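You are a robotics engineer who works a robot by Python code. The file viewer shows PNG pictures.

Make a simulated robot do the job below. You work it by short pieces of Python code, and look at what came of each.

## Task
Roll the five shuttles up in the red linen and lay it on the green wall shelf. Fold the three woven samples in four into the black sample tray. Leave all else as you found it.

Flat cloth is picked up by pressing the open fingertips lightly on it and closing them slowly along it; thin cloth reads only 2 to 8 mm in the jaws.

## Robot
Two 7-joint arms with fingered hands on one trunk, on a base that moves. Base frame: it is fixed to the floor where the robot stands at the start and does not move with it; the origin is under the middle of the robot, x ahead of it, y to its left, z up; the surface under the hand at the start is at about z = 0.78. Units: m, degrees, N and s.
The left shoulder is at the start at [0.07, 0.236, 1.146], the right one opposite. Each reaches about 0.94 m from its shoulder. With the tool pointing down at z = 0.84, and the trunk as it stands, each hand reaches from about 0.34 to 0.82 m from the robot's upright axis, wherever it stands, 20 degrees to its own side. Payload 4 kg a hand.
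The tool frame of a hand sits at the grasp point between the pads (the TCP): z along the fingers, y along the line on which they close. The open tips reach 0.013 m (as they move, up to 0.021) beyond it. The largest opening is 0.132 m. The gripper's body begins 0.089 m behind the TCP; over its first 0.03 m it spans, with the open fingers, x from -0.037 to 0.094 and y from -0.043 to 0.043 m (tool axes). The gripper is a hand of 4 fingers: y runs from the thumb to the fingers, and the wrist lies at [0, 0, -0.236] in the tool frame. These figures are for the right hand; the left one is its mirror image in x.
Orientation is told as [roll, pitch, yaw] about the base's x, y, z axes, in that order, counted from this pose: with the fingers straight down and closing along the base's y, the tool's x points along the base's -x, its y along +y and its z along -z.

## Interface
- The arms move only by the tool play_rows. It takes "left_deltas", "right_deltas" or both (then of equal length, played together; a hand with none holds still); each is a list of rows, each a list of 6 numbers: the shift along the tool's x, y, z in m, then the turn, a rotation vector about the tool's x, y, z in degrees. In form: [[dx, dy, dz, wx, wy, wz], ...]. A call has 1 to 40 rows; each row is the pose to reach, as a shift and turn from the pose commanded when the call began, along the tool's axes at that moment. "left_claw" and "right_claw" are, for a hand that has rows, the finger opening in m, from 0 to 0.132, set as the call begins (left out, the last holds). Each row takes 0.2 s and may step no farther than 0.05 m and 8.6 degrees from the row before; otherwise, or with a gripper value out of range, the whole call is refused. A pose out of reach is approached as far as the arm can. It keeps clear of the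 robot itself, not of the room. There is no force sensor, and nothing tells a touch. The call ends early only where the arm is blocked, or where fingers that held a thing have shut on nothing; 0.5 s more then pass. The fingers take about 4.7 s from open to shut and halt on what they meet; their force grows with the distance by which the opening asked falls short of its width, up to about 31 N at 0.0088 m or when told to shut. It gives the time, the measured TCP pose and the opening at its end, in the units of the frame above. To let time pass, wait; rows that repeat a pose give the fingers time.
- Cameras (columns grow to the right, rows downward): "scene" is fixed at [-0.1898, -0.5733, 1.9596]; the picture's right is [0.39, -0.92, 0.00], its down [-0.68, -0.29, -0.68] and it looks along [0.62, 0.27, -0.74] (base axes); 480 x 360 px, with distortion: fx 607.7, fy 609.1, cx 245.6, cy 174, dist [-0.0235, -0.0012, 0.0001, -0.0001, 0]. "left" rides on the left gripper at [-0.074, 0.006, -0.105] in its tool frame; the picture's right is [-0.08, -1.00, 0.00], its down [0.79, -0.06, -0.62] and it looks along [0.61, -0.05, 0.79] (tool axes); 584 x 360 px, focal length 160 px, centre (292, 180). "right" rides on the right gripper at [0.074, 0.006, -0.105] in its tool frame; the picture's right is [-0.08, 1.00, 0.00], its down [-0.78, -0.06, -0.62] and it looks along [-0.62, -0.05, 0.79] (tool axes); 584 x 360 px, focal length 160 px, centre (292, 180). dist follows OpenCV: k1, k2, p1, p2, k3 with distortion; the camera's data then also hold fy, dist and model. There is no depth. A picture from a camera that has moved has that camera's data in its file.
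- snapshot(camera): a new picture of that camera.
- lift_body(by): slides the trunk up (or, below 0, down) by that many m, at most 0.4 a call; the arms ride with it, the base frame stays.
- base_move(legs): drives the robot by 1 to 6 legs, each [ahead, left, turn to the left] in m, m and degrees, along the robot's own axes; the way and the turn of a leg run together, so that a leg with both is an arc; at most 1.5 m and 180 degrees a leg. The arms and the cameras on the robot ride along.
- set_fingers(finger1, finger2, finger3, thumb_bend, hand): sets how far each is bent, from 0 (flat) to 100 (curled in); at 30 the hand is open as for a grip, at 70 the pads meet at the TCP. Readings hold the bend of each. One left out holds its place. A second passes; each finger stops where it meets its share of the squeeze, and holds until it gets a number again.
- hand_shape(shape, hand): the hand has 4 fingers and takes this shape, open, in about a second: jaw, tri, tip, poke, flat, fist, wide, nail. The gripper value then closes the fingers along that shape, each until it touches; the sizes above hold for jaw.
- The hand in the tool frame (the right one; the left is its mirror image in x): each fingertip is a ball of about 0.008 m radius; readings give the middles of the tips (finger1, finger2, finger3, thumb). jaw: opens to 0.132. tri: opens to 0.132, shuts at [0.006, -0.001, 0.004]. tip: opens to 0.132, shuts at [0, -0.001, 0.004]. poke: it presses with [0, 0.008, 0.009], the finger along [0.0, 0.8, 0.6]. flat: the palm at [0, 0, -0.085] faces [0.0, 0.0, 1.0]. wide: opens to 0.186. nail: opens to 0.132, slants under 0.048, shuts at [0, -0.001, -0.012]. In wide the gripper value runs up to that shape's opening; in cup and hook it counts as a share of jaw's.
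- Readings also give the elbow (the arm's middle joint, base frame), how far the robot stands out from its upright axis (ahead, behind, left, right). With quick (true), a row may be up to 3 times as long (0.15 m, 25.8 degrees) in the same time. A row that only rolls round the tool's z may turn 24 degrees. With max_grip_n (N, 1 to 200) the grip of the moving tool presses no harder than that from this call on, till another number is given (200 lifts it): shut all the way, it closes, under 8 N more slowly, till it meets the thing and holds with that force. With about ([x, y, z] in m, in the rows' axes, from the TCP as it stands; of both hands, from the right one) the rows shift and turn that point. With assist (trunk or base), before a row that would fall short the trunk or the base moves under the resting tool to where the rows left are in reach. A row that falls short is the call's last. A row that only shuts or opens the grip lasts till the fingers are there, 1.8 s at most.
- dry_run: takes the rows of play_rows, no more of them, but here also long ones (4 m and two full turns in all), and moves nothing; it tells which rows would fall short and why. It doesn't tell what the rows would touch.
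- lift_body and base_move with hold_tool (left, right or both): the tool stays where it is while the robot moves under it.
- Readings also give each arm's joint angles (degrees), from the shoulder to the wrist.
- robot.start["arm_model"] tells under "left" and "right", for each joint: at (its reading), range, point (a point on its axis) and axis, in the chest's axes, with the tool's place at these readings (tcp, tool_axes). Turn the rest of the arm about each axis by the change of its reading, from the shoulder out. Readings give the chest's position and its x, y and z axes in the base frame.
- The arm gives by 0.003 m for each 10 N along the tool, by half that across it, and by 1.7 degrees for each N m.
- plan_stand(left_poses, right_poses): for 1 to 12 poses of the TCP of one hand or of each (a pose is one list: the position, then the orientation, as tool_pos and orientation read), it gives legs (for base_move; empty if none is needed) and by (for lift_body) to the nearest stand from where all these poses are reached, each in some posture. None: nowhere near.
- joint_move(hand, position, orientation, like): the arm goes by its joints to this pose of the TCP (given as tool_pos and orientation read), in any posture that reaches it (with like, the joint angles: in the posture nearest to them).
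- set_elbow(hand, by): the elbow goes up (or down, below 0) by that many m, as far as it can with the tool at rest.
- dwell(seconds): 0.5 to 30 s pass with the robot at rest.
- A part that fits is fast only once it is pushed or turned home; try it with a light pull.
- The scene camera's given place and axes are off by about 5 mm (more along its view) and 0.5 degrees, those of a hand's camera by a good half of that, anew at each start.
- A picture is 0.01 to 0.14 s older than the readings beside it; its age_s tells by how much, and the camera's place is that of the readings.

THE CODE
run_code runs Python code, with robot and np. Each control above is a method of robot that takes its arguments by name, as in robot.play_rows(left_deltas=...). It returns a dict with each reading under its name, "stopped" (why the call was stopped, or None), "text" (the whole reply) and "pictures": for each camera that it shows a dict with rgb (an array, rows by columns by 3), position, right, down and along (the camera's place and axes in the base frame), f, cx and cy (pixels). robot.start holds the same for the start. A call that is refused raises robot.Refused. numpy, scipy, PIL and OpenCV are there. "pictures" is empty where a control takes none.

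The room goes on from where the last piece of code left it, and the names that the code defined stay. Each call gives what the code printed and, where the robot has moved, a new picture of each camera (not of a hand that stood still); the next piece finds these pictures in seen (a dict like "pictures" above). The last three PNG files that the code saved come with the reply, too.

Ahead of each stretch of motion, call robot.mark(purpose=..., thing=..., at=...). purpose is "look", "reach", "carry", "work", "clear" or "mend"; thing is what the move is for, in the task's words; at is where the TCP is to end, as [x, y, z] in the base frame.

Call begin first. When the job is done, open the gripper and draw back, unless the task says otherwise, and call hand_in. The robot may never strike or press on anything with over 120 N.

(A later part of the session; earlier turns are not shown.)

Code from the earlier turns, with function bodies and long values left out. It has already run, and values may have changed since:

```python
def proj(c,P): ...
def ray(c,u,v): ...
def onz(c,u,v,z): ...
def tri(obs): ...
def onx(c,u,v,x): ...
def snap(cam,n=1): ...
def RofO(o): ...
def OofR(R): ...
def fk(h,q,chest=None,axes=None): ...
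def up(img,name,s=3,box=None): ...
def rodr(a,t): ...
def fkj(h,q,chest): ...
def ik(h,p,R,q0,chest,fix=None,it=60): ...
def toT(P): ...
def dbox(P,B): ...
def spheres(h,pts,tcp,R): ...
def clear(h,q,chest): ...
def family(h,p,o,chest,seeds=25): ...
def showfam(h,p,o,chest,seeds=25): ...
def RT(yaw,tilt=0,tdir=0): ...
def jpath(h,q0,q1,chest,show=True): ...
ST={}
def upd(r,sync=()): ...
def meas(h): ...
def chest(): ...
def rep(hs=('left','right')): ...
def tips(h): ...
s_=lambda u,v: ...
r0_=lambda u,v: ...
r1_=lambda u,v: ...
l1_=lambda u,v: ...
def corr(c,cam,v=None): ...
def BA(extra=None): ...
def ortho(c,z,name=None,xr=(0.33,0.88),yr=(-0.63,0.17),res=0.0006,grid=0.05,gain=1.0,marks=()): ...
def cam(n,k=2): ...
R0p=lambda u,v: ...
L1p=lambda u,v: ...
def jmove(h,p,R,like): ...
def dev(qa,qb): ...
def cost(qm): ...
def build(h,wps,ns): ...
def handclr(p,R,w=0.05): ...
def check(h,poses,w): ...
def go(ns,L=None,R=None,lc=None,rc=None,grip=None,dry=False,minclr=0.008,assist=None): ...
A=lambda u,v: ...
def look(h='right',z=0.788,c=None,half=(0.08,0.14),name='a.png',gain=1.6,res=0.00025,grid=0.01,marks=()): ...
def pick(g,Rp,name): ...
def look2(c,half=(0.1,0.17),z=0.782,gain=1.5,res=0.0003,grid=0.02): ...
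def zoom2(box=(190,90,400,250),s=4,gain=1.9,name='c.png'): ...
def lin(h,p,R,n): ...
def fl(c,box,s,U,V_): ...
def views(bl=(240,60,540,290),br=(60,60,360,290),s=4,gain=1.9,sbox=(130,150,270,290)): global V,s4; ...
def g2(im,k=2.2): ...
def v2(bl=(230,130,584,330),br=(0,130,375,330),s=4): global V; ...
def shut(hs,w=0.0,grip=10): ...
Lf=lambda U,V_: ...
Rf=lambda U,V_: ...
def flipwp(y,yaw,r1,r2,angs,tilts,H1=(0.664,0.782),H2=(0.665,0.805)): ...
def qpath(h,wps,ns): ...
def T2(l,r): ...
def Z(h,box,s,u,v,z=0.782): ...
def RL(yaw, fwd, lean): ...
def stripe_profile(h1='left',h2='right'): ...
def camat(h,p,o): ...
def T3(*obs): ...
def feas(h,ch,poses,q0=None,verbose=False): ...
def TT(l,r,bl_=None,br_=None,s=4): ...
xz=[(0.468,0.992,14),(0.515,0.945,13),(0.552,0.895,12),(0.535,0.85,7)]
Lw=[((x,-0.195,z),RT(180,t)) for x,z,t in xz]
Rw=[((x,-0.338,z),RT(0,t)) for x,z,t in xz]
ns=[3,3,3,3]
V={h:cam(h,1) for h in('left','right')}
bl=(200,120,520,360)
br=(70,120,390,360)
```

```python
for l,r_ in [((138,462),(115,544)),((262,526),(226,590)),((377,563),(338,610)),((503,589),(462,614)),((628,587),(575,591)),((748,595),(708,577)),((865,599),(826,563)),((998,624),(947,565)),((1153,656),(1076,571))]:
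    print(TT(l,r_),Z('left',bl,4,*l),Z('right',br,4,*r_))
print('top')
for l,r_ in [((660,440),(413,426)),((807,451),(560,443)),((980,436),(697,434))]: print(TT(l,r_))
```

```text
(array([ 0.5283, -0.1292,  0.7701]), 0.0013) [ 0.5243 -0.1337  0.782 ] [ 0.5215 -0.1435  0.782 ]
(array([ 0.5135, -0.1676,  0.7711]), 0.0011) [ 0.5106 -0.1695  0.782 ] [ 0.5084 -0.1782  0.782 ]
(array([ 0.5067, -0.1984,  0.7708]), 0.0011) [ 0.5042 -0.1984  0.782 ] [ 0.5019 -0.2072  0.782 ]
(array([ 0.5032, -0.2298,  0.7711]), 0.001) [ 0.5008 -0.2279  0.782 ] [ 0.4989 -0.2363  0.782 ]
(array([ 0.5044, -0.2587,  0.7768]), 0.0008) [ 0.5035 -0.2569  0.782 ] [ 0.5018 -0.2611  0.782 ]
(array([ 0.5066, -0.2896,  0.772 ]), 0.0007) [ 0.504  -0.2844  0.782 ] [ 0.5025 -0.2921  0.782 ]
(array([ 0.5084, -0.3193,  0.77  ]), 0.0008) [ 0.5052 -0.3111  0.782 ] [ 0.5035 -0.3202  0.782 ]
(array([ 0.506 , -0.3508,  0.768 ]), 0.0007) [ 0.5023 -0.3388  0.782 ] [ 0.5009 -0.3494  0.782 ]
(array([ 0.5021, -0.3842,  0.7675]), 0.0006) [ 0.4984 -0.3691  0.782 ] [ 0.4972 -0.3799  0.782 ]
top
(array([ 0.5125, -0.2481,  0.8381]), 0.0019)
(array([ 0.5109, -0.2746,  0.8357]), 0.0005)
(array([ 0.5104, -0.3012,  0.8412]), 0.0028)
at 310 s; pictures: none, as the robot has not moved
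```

```python
robot.mark(purpose='work',thing='brown woven sample, first fold',at=[0.515,-0.329,0.80])
go([2,2],L=[((0.526,-0.186,0.820),RT(176,2)),((0.526,-0.183,0.800),RT(174,0))],R=[((0.517,-0.330,0.820),RT(-2,2)),((0.515,-0.329,0.800),RT(-3,0))])
V={h:cam(h,1) for h in('left','right')}
bl=(170,90,490,330); br=(90,90,410,330)
up(g2(V['left']['rgb'])[::-1,::-1],'a.png',4,bl); up(g2(V['right']['rgb'])[::-1,::-1],'b.png',4,br)
```

```text
left n 4 step 0.019 3.7 min clr arm/shelf,arm/wall,hand/shelf,hand/wall [0.044 0.253 0.196 0.256] ikfail [] q_end [  6.  -1. -18.  75.  -4. -82. -74.]
  right n 4 step 0.021 3.1 min clr arm/shelf,arm/wall,hand/shelf,hand/wall [0.044 0.254 0.196 0.255] ikfail [] q_end [  8.  -5. -26.  72.   8. -81. -69.]
left p [ 0.5256 -0.1819  0.8004] o [-0.1, 0.2, 174.1] err [-0.4  1.1  0.4] [ 0.1 -0.2  0.1] w 0.0 q [  6  -1 -18  76  -5 -82 -73] clr [0.06  0.254]
right p [ 0.5145 -0.3281  0.7994] o [0.1, -0.3, -2.8] err [-0.5  0.9 -0.6] [ 0.1 -0.3  0.2] w 0.0 q [  7  -5 -27  73   8 -81 -68] clr [0.064 0.259]
t 311.6 base [0.0528, -0.2862, -0.2] chest [0.0578, -0.288, 1.4607]
at 312 s; pictures: scene, right, left, a.png, b.png
```

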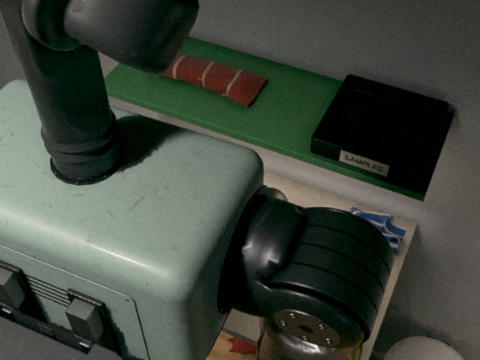

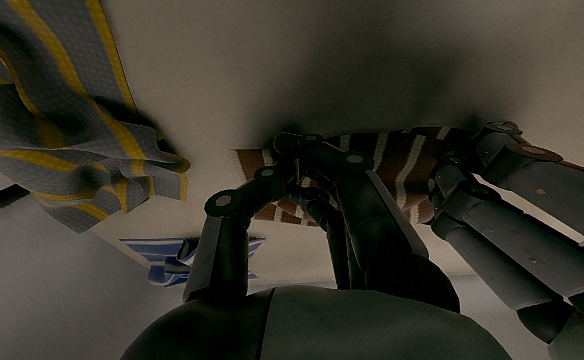

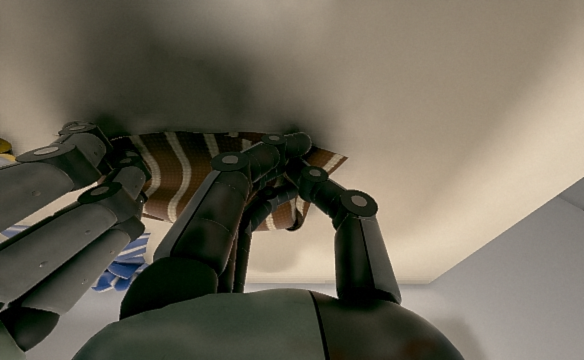

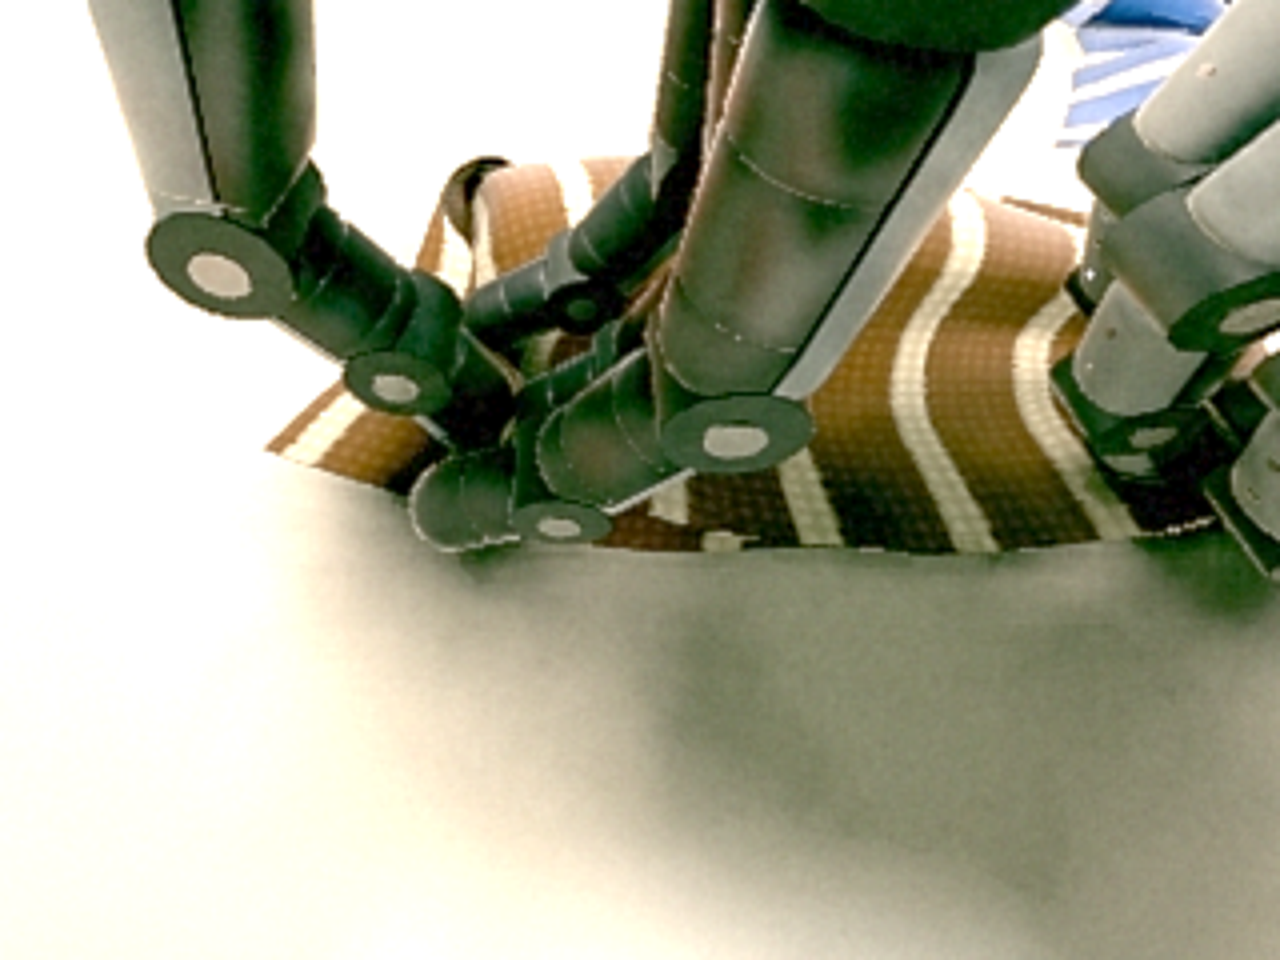

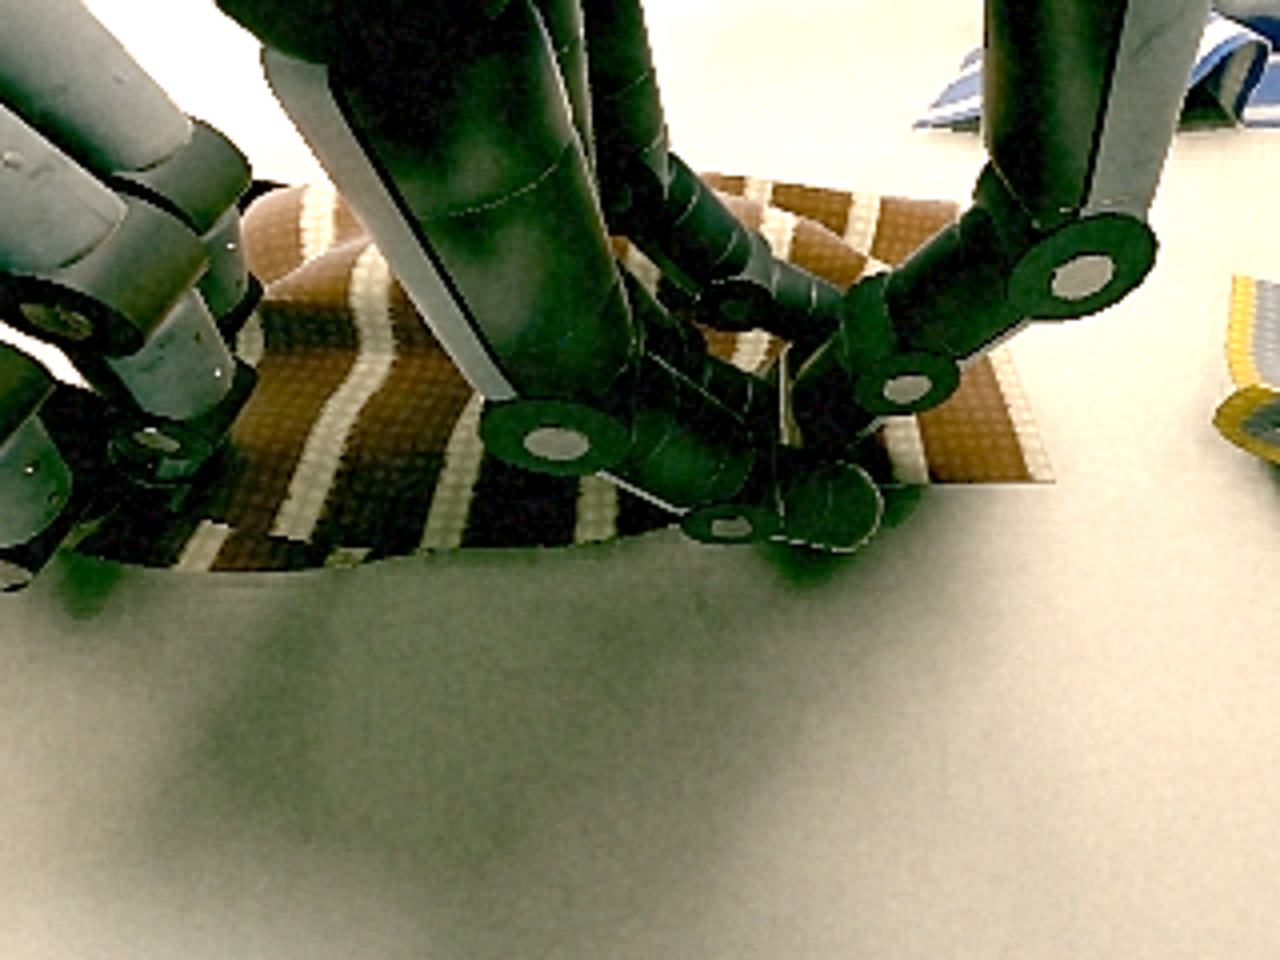

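```python
robot.mark(purpose='clear',thing='brown woven sample',at=[0.505,-0.345,0.86])
go([2,5,3],L=[((0.527,-0.177,0.7985),RT(174,0)),((0.529,-0.153,0.799),RT(174,0)),((0.52,-0.135,0.855),RT(178,3))],
         R=[((0.515,-0.332,0.7985),RT(-3,0)),((0.514,-0.351,0.799),RT(-3,0)),((0.51,-0.345,0.855),RT(-2,3))],lc=0.05,rc=0.05)
V={h:cam(h,2) for h in('left','right')}
bl=(200,100,520,340); br=(60,100,380,340)
up(g2(V['left']['rgb'])[::-1,::-1],'a.png',4,bl); up(g2(V['right']['rgb'])[::-1,::-1],'b.png',4,br)
```

```text
left n 10 step 0.028 2.4 min clr arm/shelf,arm/wall,hand/shelf,hand/wall [0.04  0.25  0.182 0.257] ikfail [] q_end [  0.   1. -12.  92.  -6. -89. -74.]
  right n 10 step 0.027 1.5 min clr arm/shelf,arm/wall,hand/shelf,hand/wall [0.042 0.258 0.182 0.267] ikfail [] q_end [  4.  -1. -28.  87.   8. -89. -68.]
left p [ 0.5202 -0.1337  0.8548] o [0.0, 3.1, 178.1] err [ 0.2  1.3 -0.2] [-0.1 -0.1  0.1] w 0.0493 q [  0   1 -11  92  -7 -88 -73] clr [0.041 0.266]
right p [ 0.5094 -0.3438  0.8547] o [0.1, -3.2, -2.2] err [-0.6  1.2 -0.3] [-0.  -0.2 -0.2] w 0.0499 q [  4   0 -29  88   8 -88 -66] clr [0.045 0.269]
t 314.1 base [0.0527, -0.2862, -0.2] chest [0.0574, -0.288, 1.4607]
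at 314 s; pictures: scene, right, left, a.png, b.png
```

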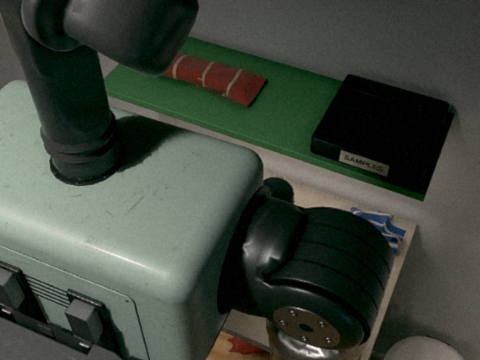

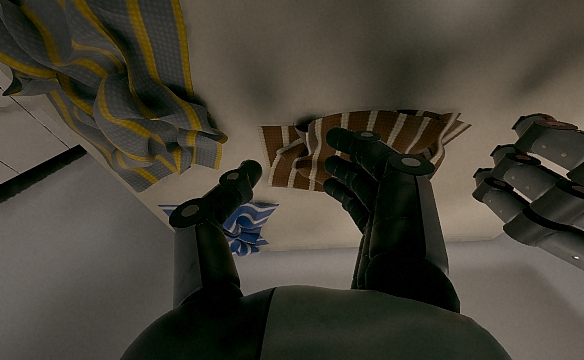

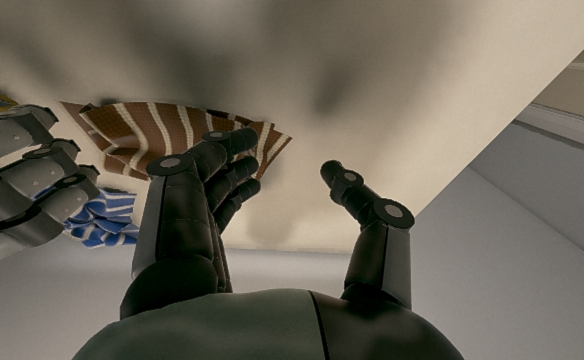

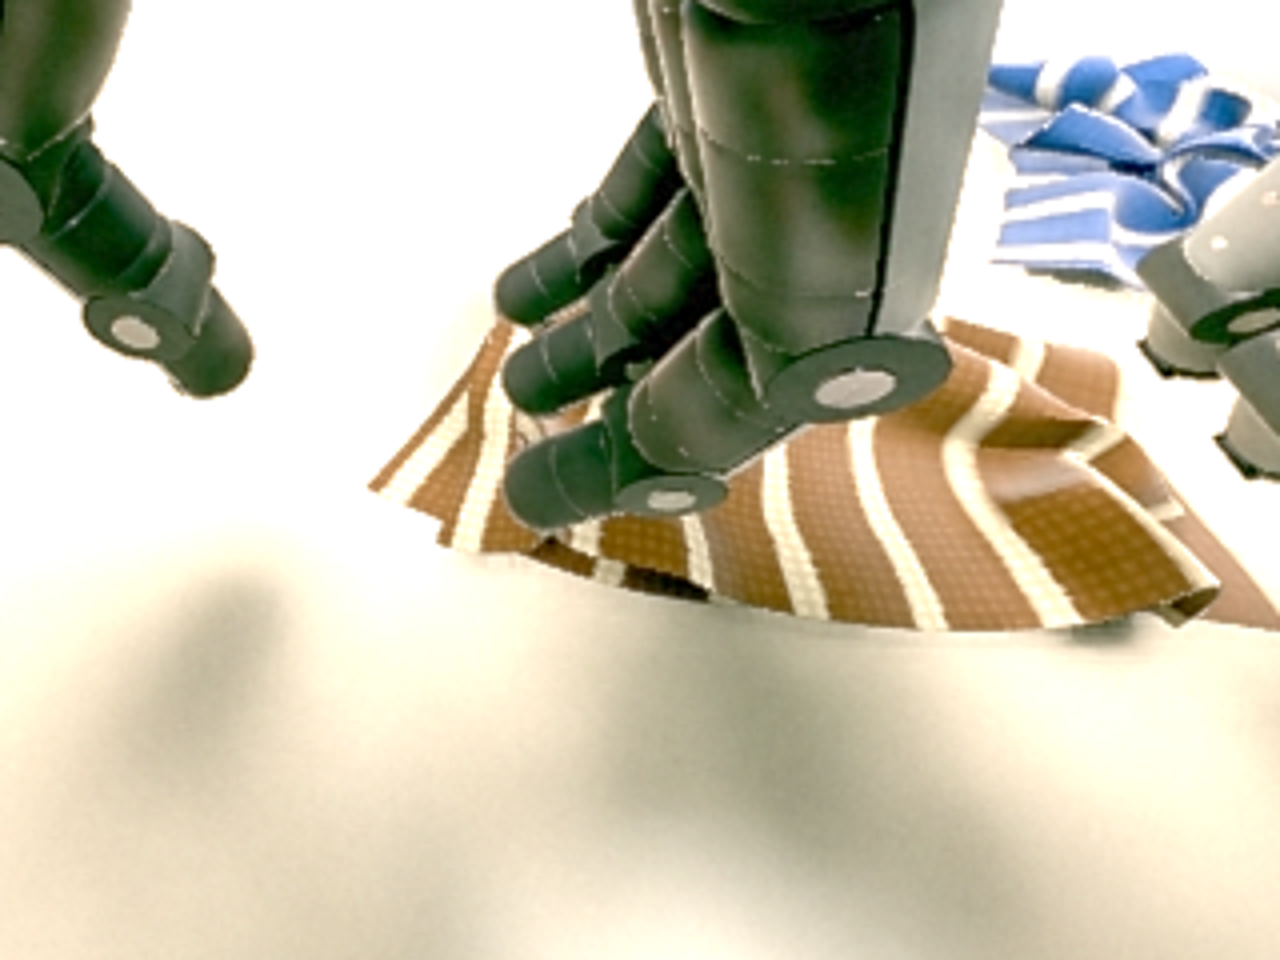

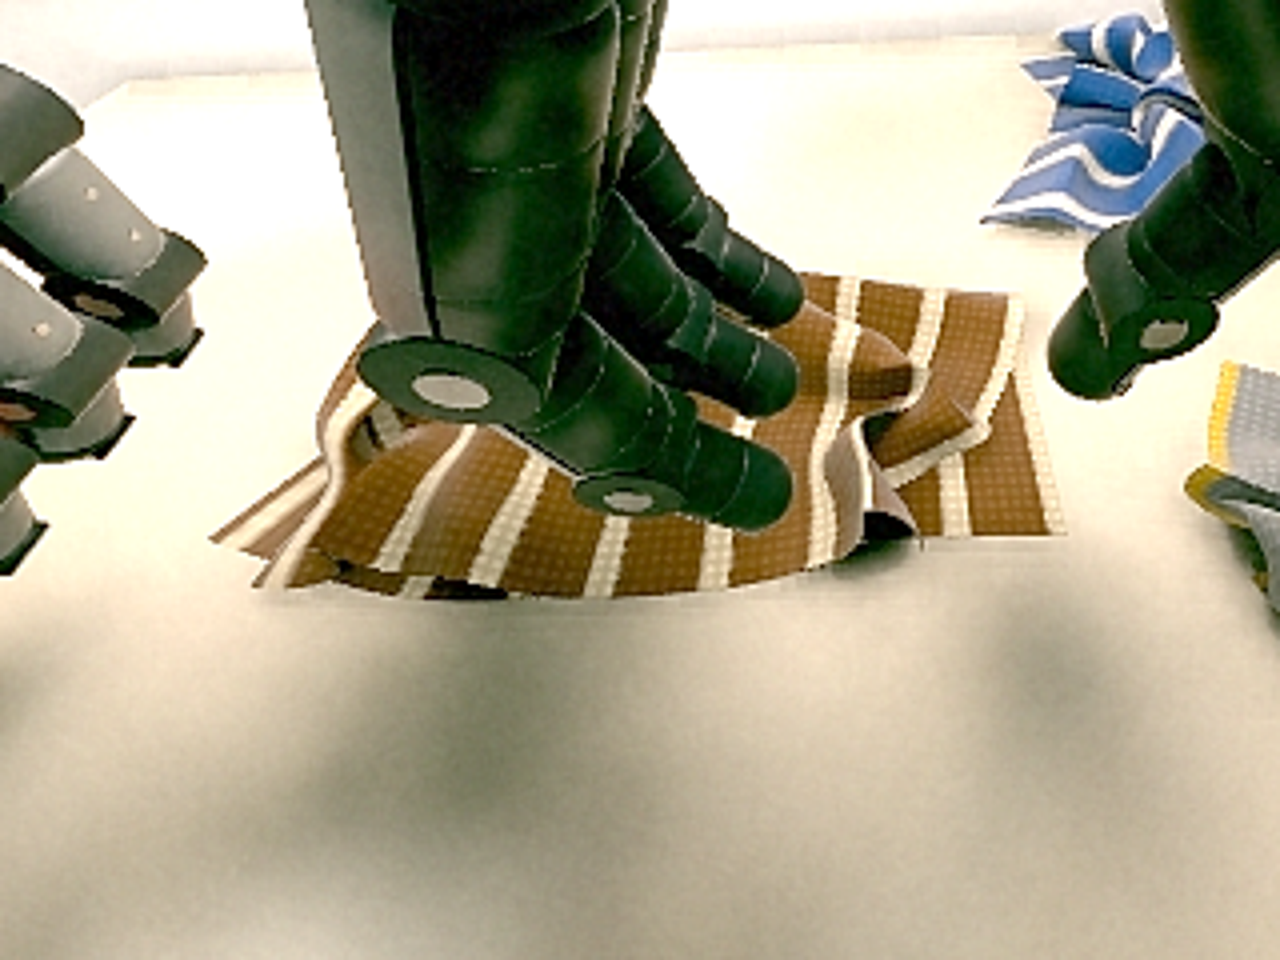

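```python
ortho(V['left'],0.786,'a.png',xr=(0.45,0.68),yr=(-0.42,-0.10),res=0.0003,grid=0.02,gain=1.8)
ortho(V['right'],0.786,'b.png',xr=(0.45,0.68),yr=(-0.42,-0.10),res=0.0003,grid=0.02,gain=2.2)
print(TT((1035,342),(935,289)),TT((1120,372),(1022,295)),TT((930,628),(713,587)),TT((810,615),(598,594)),TT((1060,624),(820,566)))
print(go([3,3],R=[((0.545,-0.29,0.84),RT(-2,2)),((0.548,-0.262,0.794),RT(-3,0))],L=[((0.50,-0.10,0.87),RT(180,3)),((0.49,-0.08,0.88),RT(180,3))],dry=True))
```

```text
(array([ 0.5907, -0.3567,  0.7865]), 0.0012) (array([ 0.5876, -0.3892,  0.7792]), 0.0033) (array([ 0.4988, -0.2824,  0.7729]), 0.0003) (array([ 0.5003, -0.2512,  0.774 ]), 0.0003) (array([ 0.4996, -0.3129,  0.7774]), 0.0006)
  left n 6 step 0.018 1.0 min clr arm/shelf,arm/wall,hand/shelf,hand/wall [0.043 0.269 0.167 0.273] ikfail [] q_end [ -6.  -0.  -2. 102.  -9. -93. -78.]
  right n 6 step 0.029 1.0 min clr arm/shelf,arm/wall,hand/shelf,hand/wall [0.02  0.228 0.183 0.237] ikfail [] q_end [ 18. -13. -29.  54.   8. -76. -63.]
True
at 314 s; pictures: scene, a.png, b.png
```

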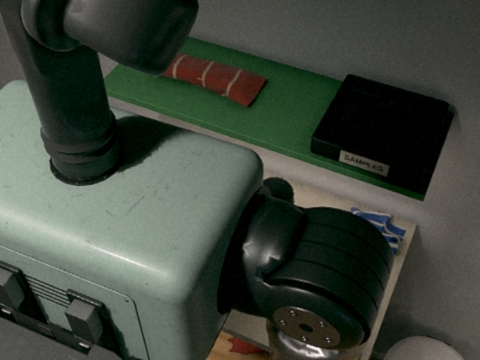

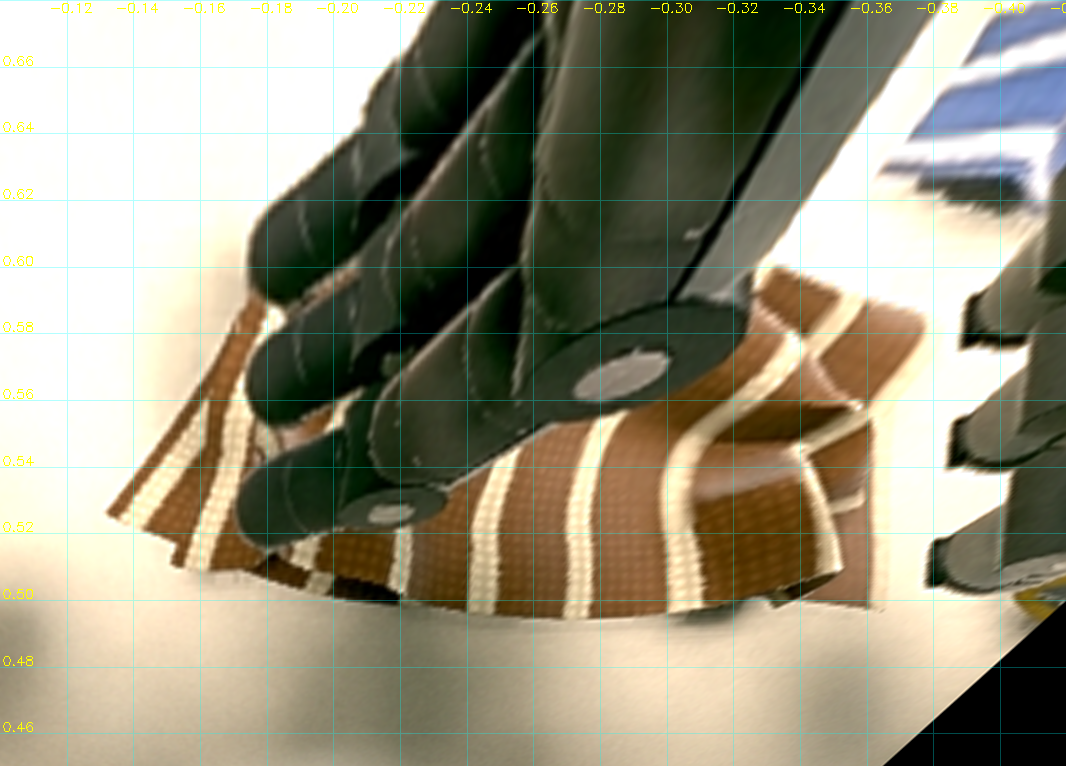

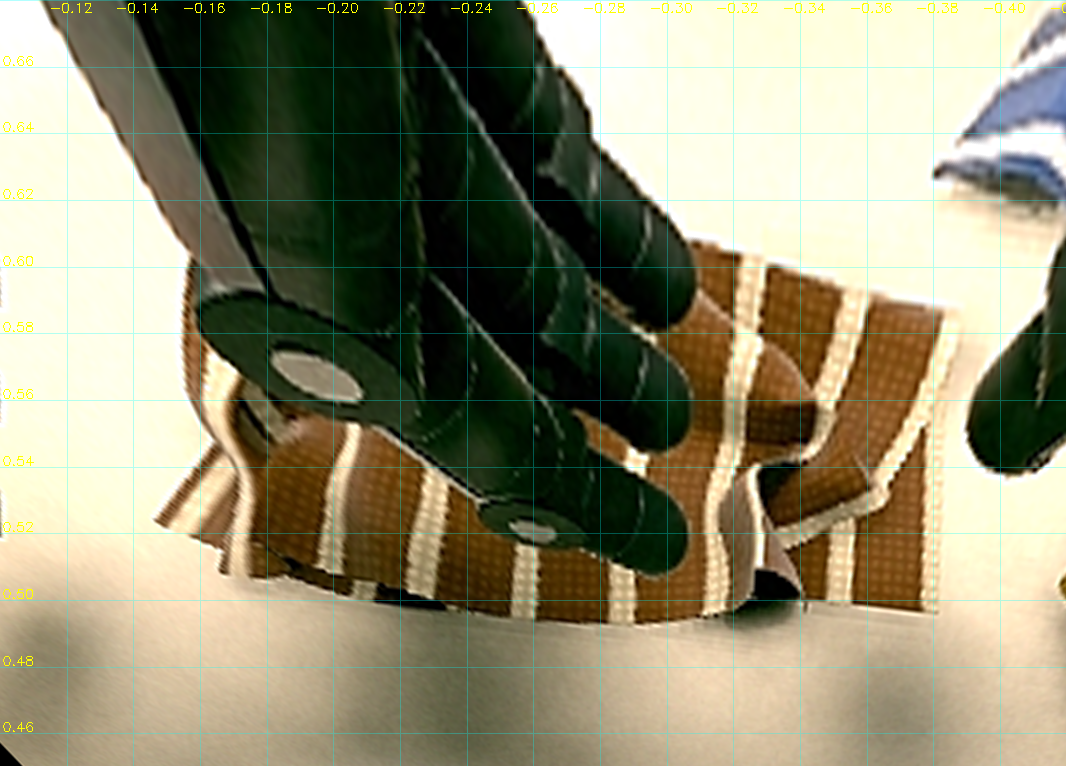

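```python
robot.mark(purpose='reach',thing='brown woven sample, middle of the strip',at=[0.552,-0.264,0.793])
go([3,2,2],R=[((0.545,-0.275,0.84),RT(-3,1)),((0.551,-0.264,0.815),RT(-4,0)),((0.551,-0.264,0.7925),RT(-4,0))],L=[((0.505,-0.10,0.87),RT(180,3)),((0.50,-0.09,0.875),RT(180,3)),None],rc=0.056)
print(tips('right').round(4))
V={h:cam(h,2) for h in('left','right')}
bl=(300,120,584,340); br=(120,70,440,310)
up(g2(V['left']['rgb'])[::-1,::-1],'a.png',4,bl); up(g2(V['right']['rgb'],2.6)[::-1,::-1],'b.png',4,br)
```

```text
left n 7 step 0.018 1.0 min clr arm/shelf,arm/wall,hand/shelf,hand/wall [0.042 0.268 0.168 0.272] ikfail [] q_end [ -4.   0.  -4.  99.  -9. -92. -77.]
  right n 7 step 0.036 0.9 min clr arm/shelf,arm/wall,hand/shelf,hand/wall [0.018 0.225 0.183 0.233] ikfail [] q_end [ 18. -13. -28.  54.   8. -75. -63.]
left p [ 0.499  -0.0884  0.8748] o [0.1, 3.0, -180.0] err [-1.   1.6 -0.2] [-0.1  0.  -0. ] w 0.0493 q [ -5   0  -4 100  -9 -92 -77] clr [0.058 0.288]
right p [ 0.5508 -0.2623  0.7933] o [0.0, -0.1, -4.0] err [-0.2  1.7  0.8] [-0.  -0.1  0. ] w 0.0553 q [ 23  -8 -33  52 -22 -74 -31] clr [0.053 0.225]
t 316.8 base [0.0528, -0.2862, -0.2] chest [0.057, -0.2876, 1.4609]
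[[ 0.5304 -0.2259  0.7882]
 [ 0.5535 -0.2258  0.7889]
 [ 0.5759 -0.2282  0.7886]
 [ 0.5479 -0.2996  0.7886]]
at 317 s; pictures: scene, right, left, a.png, b.png
```

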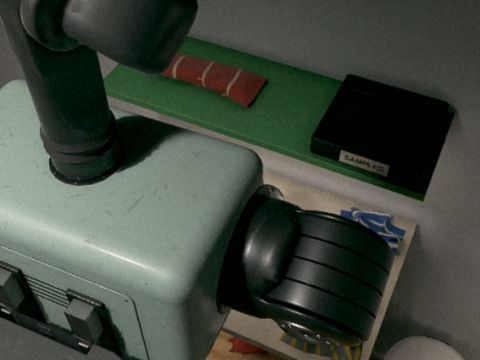

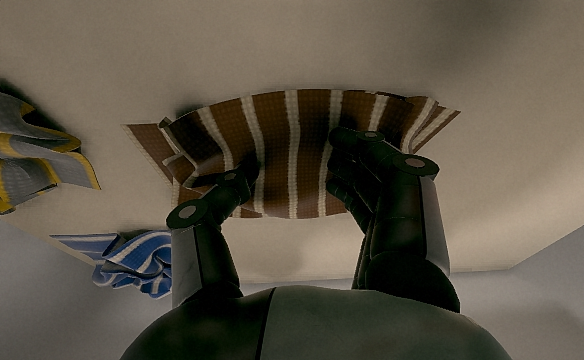

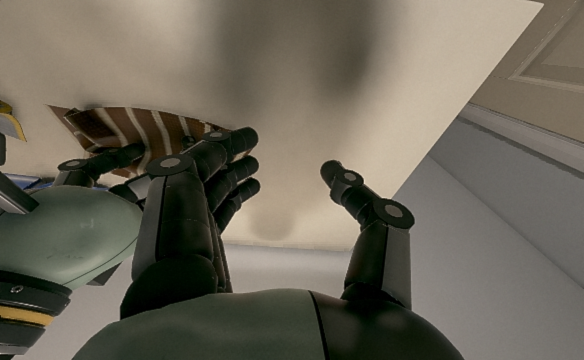

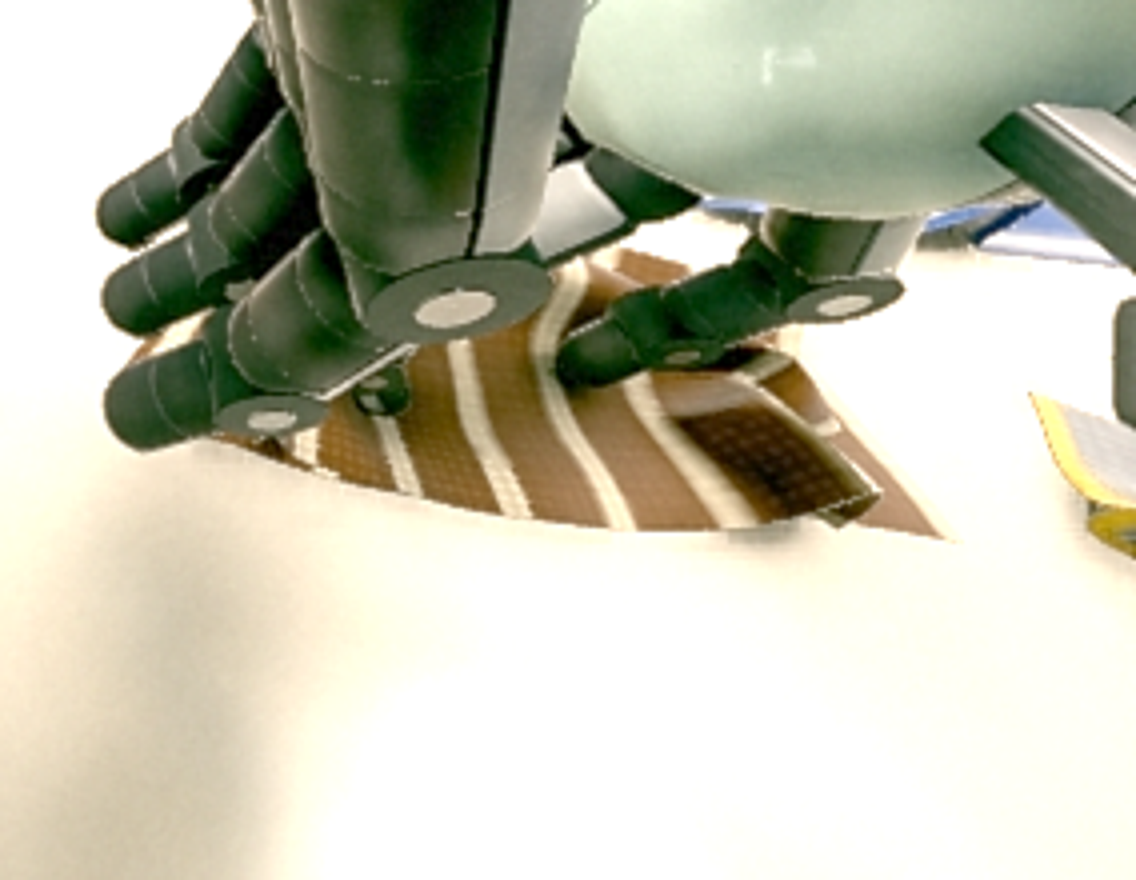

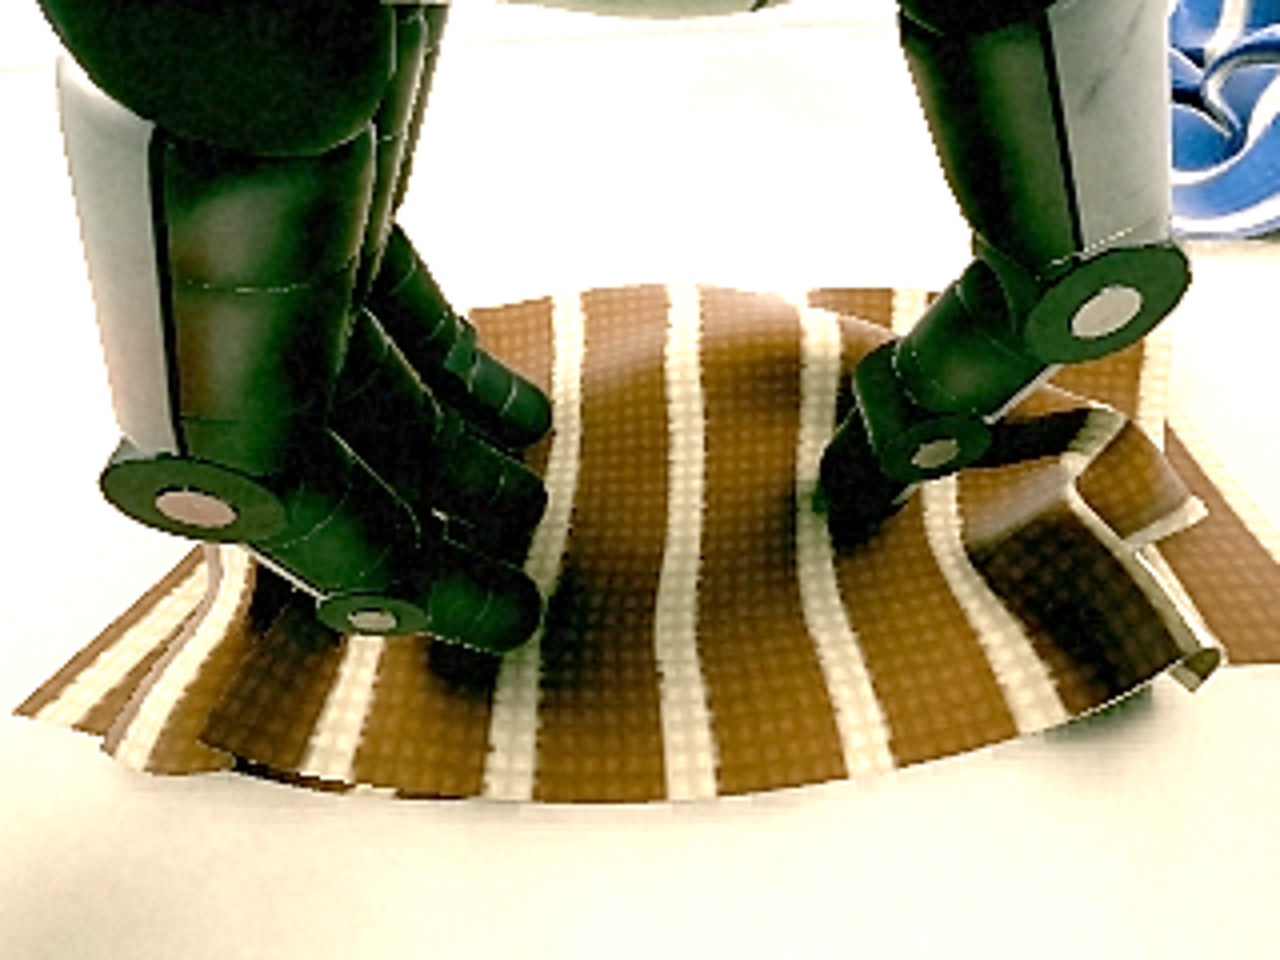

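```python
go([1],R=[((0.551,-0.264,0.7912),RT(-4,0))],rc=0.0,grip=10)
if ST['right_gripper_width']>0.006: shut(['right'],0.0,10)
print(ST['right_fingertips'])
V={h:cam(h,2) for h in('left','right')}
up(g2(V['left']['rgb'])[::-1,::-1],'a.png',4,bl); up(g2(V['right']['rgb'],2.6)[::-1,::-1],'b.png',4,br)
```

```text
right n 1 step 0.001 0.0 min clr arm/shelf,arm/wall,hand/shelf,hand/wall [0.057 0.225 0.244 0.233] ikfail [] q_end [ 23.  -8. -33.  51. -22. -73. -32.]
right p [ 0.5515 -0.2615  0.7936] o [-0.1, -0.2, -4.0] err [0.5 2.5 2.4] [-0.1 -0.2 -0. ] w 0.0456 q [ 23  -8 -33  52 -22 -74 -31] clr [0.053 0.225]
t 317.5 base [0.0528, -0.2862, -0.2] chest [0.057, -0.2874, 1.4608]
right p [ 0.5518 -0.2618  0.7937] o [-0.3, -0.2, -4.0] err [0.8 2.2 2.5] [-0.3 -0.2 -0. ] w 0.0265 q [ 23  -8 -34  52 -22 -74 -31] clr [0.052 0.224]
t 318.2 base [0.0528, -0.2862, -0.2] chest [0.0571, -0.2876, 1.4608]
[[0.0225, 0.0207, 0.0051], [-0.0006, 0.0202, 0.0051], [-0.0234, 0.0199, 0.005], [0.0007, -0.0243, 0.0033]]
[[0.0225, 0.0207, 0.0051], [-0.0006, 0.0202, 0.0051], [-0.0234, 0.0199, 0.005], [0.0007, -0.0243, 0.0033]]
at 319 s; pictures: scene, right, a.png, b.png
```

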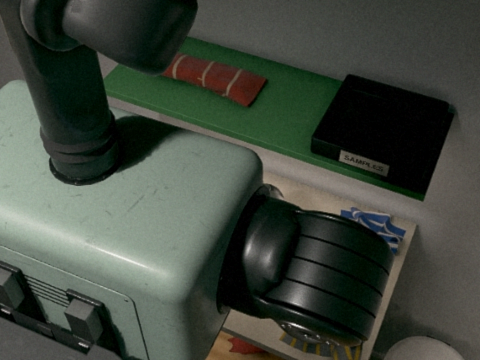

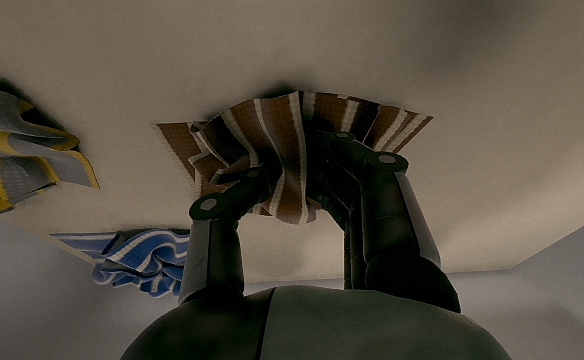

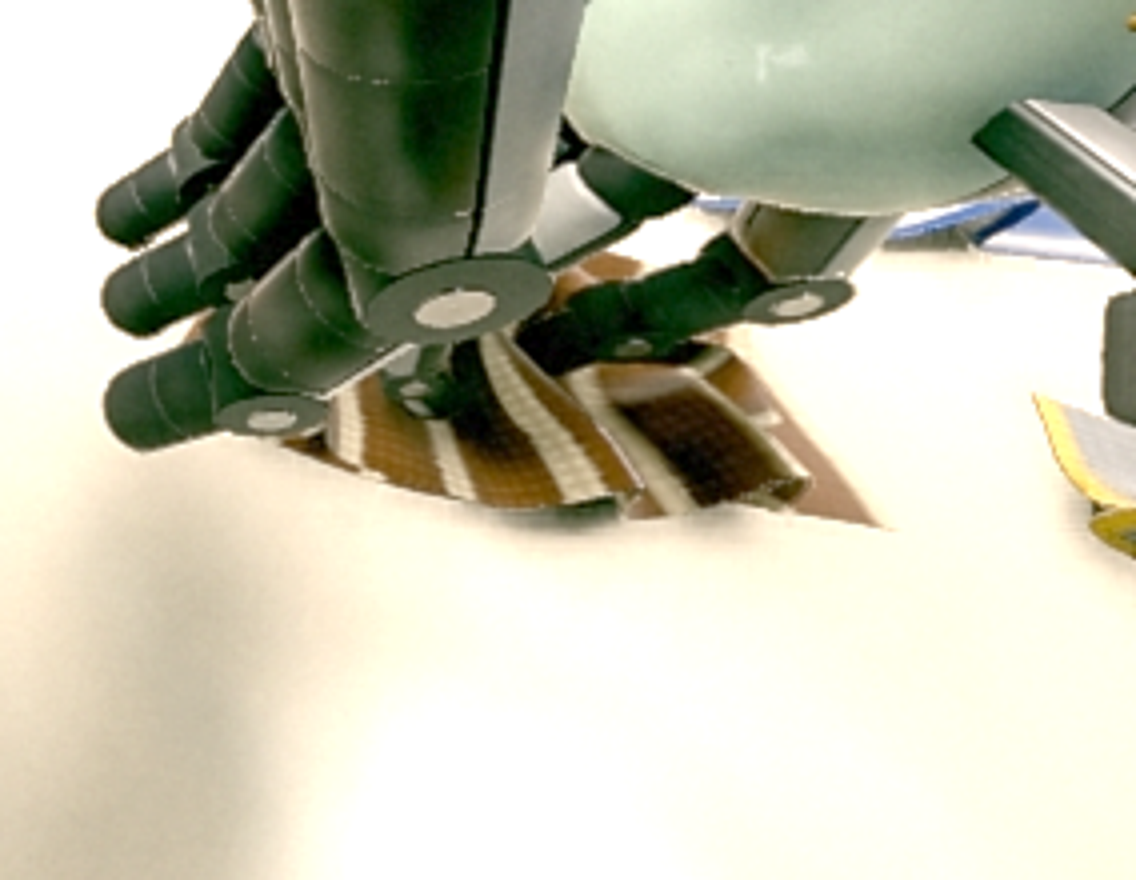

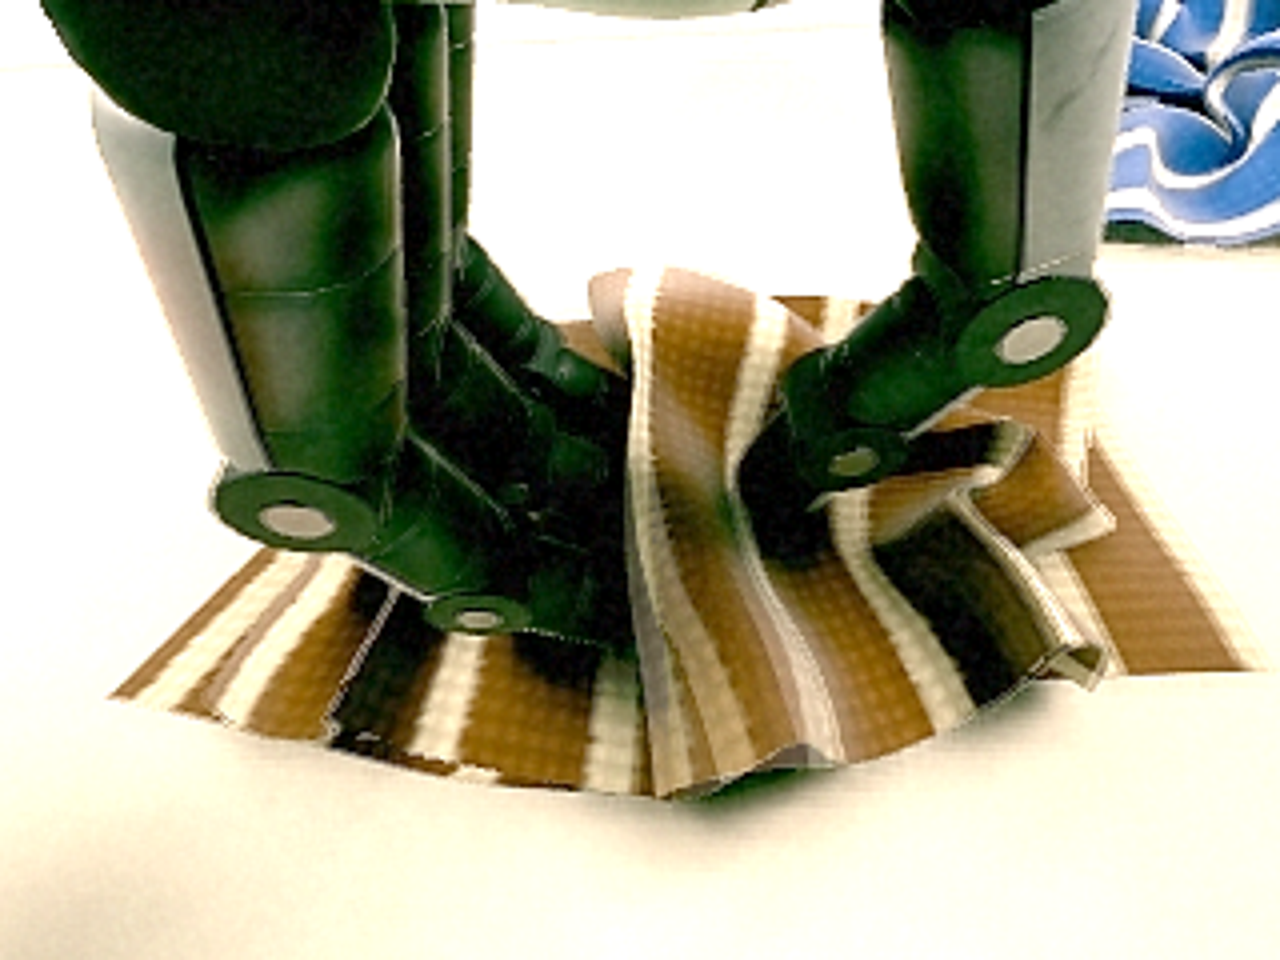

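```python
shut(['right'],0.0,10)
robot.mark(purpose='work',thing='brown woven sample, second fold',at=[0.49,-0.29,0.945])
go([3,3,3],R=[((0.543,-0.265,0.825),RT(-3,1)),((0.51,-0.275,0.88),RT(-2,4)),((0.49,-0.29,0.945),RT(0,7))])
print(ST['right_fingertips'])
V={h:cam(h,1) for h in('left','right')}
bl=(300,60,584,340); br=(150,100,430,340)
up(g2(V['left']['rgb'])[::-1,::-1],'a.png',4,bl); up(g2(V['right']['rgb'],2.6)[::-1,::-1],'b.png',4,br)
```

```text
right p [ 0.552  -0.2615  0.7941] o [-0.2, -0.3, -4.0] err [1.  2.5 2.9] [-0.2 -0.3 -0. ] w 0.0 q [ 23  -8 -34  52 -22 -74 -31] clr [0.052 0.225]
t 320.5 base [0.0528, -0.2862, -0.2] chest [0.057, -0.2876, 1.4608]
[[0.0224, 0.0036, 0.0054], [-0.0005, 0.0066, 0.0058], [-0.0231, 0.0007, 0.0051], [-0.0005, -0.0121, 0.0036]]
  right n 9 step 0.029 1.5 min clr arm/shelf,arm/wall,hand/shelf,hand/wall [0.027 0.226 0.108 0.234] ikfail [] q_end [   3.   -5.  -27.  100.  -32. -101.  -32.]
right p [ 0.4896 -0.2885  0.9448] o [0.1, -6.9, -0.2] err [-0.4  1.5 -0.2] [ 0.1  0.1 -0.2] w 0.0 q [   3   -4  -28  100  -31 -100  -32] clr [0.069 0.297]
t 322.8 base [0.0528, -0.2862, -0.2] chest [0.0574, -0.2875, 1.4607]
[[0.0232, 0.003, 0.0036], [-0.0003, 0.0083, 0.0061], [-0.0228, -0.0018, 0.0049], [-0.0005, -0.0121, 0.0036]]
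at 323 s; pictures: scene, right, a.png, b.png
```

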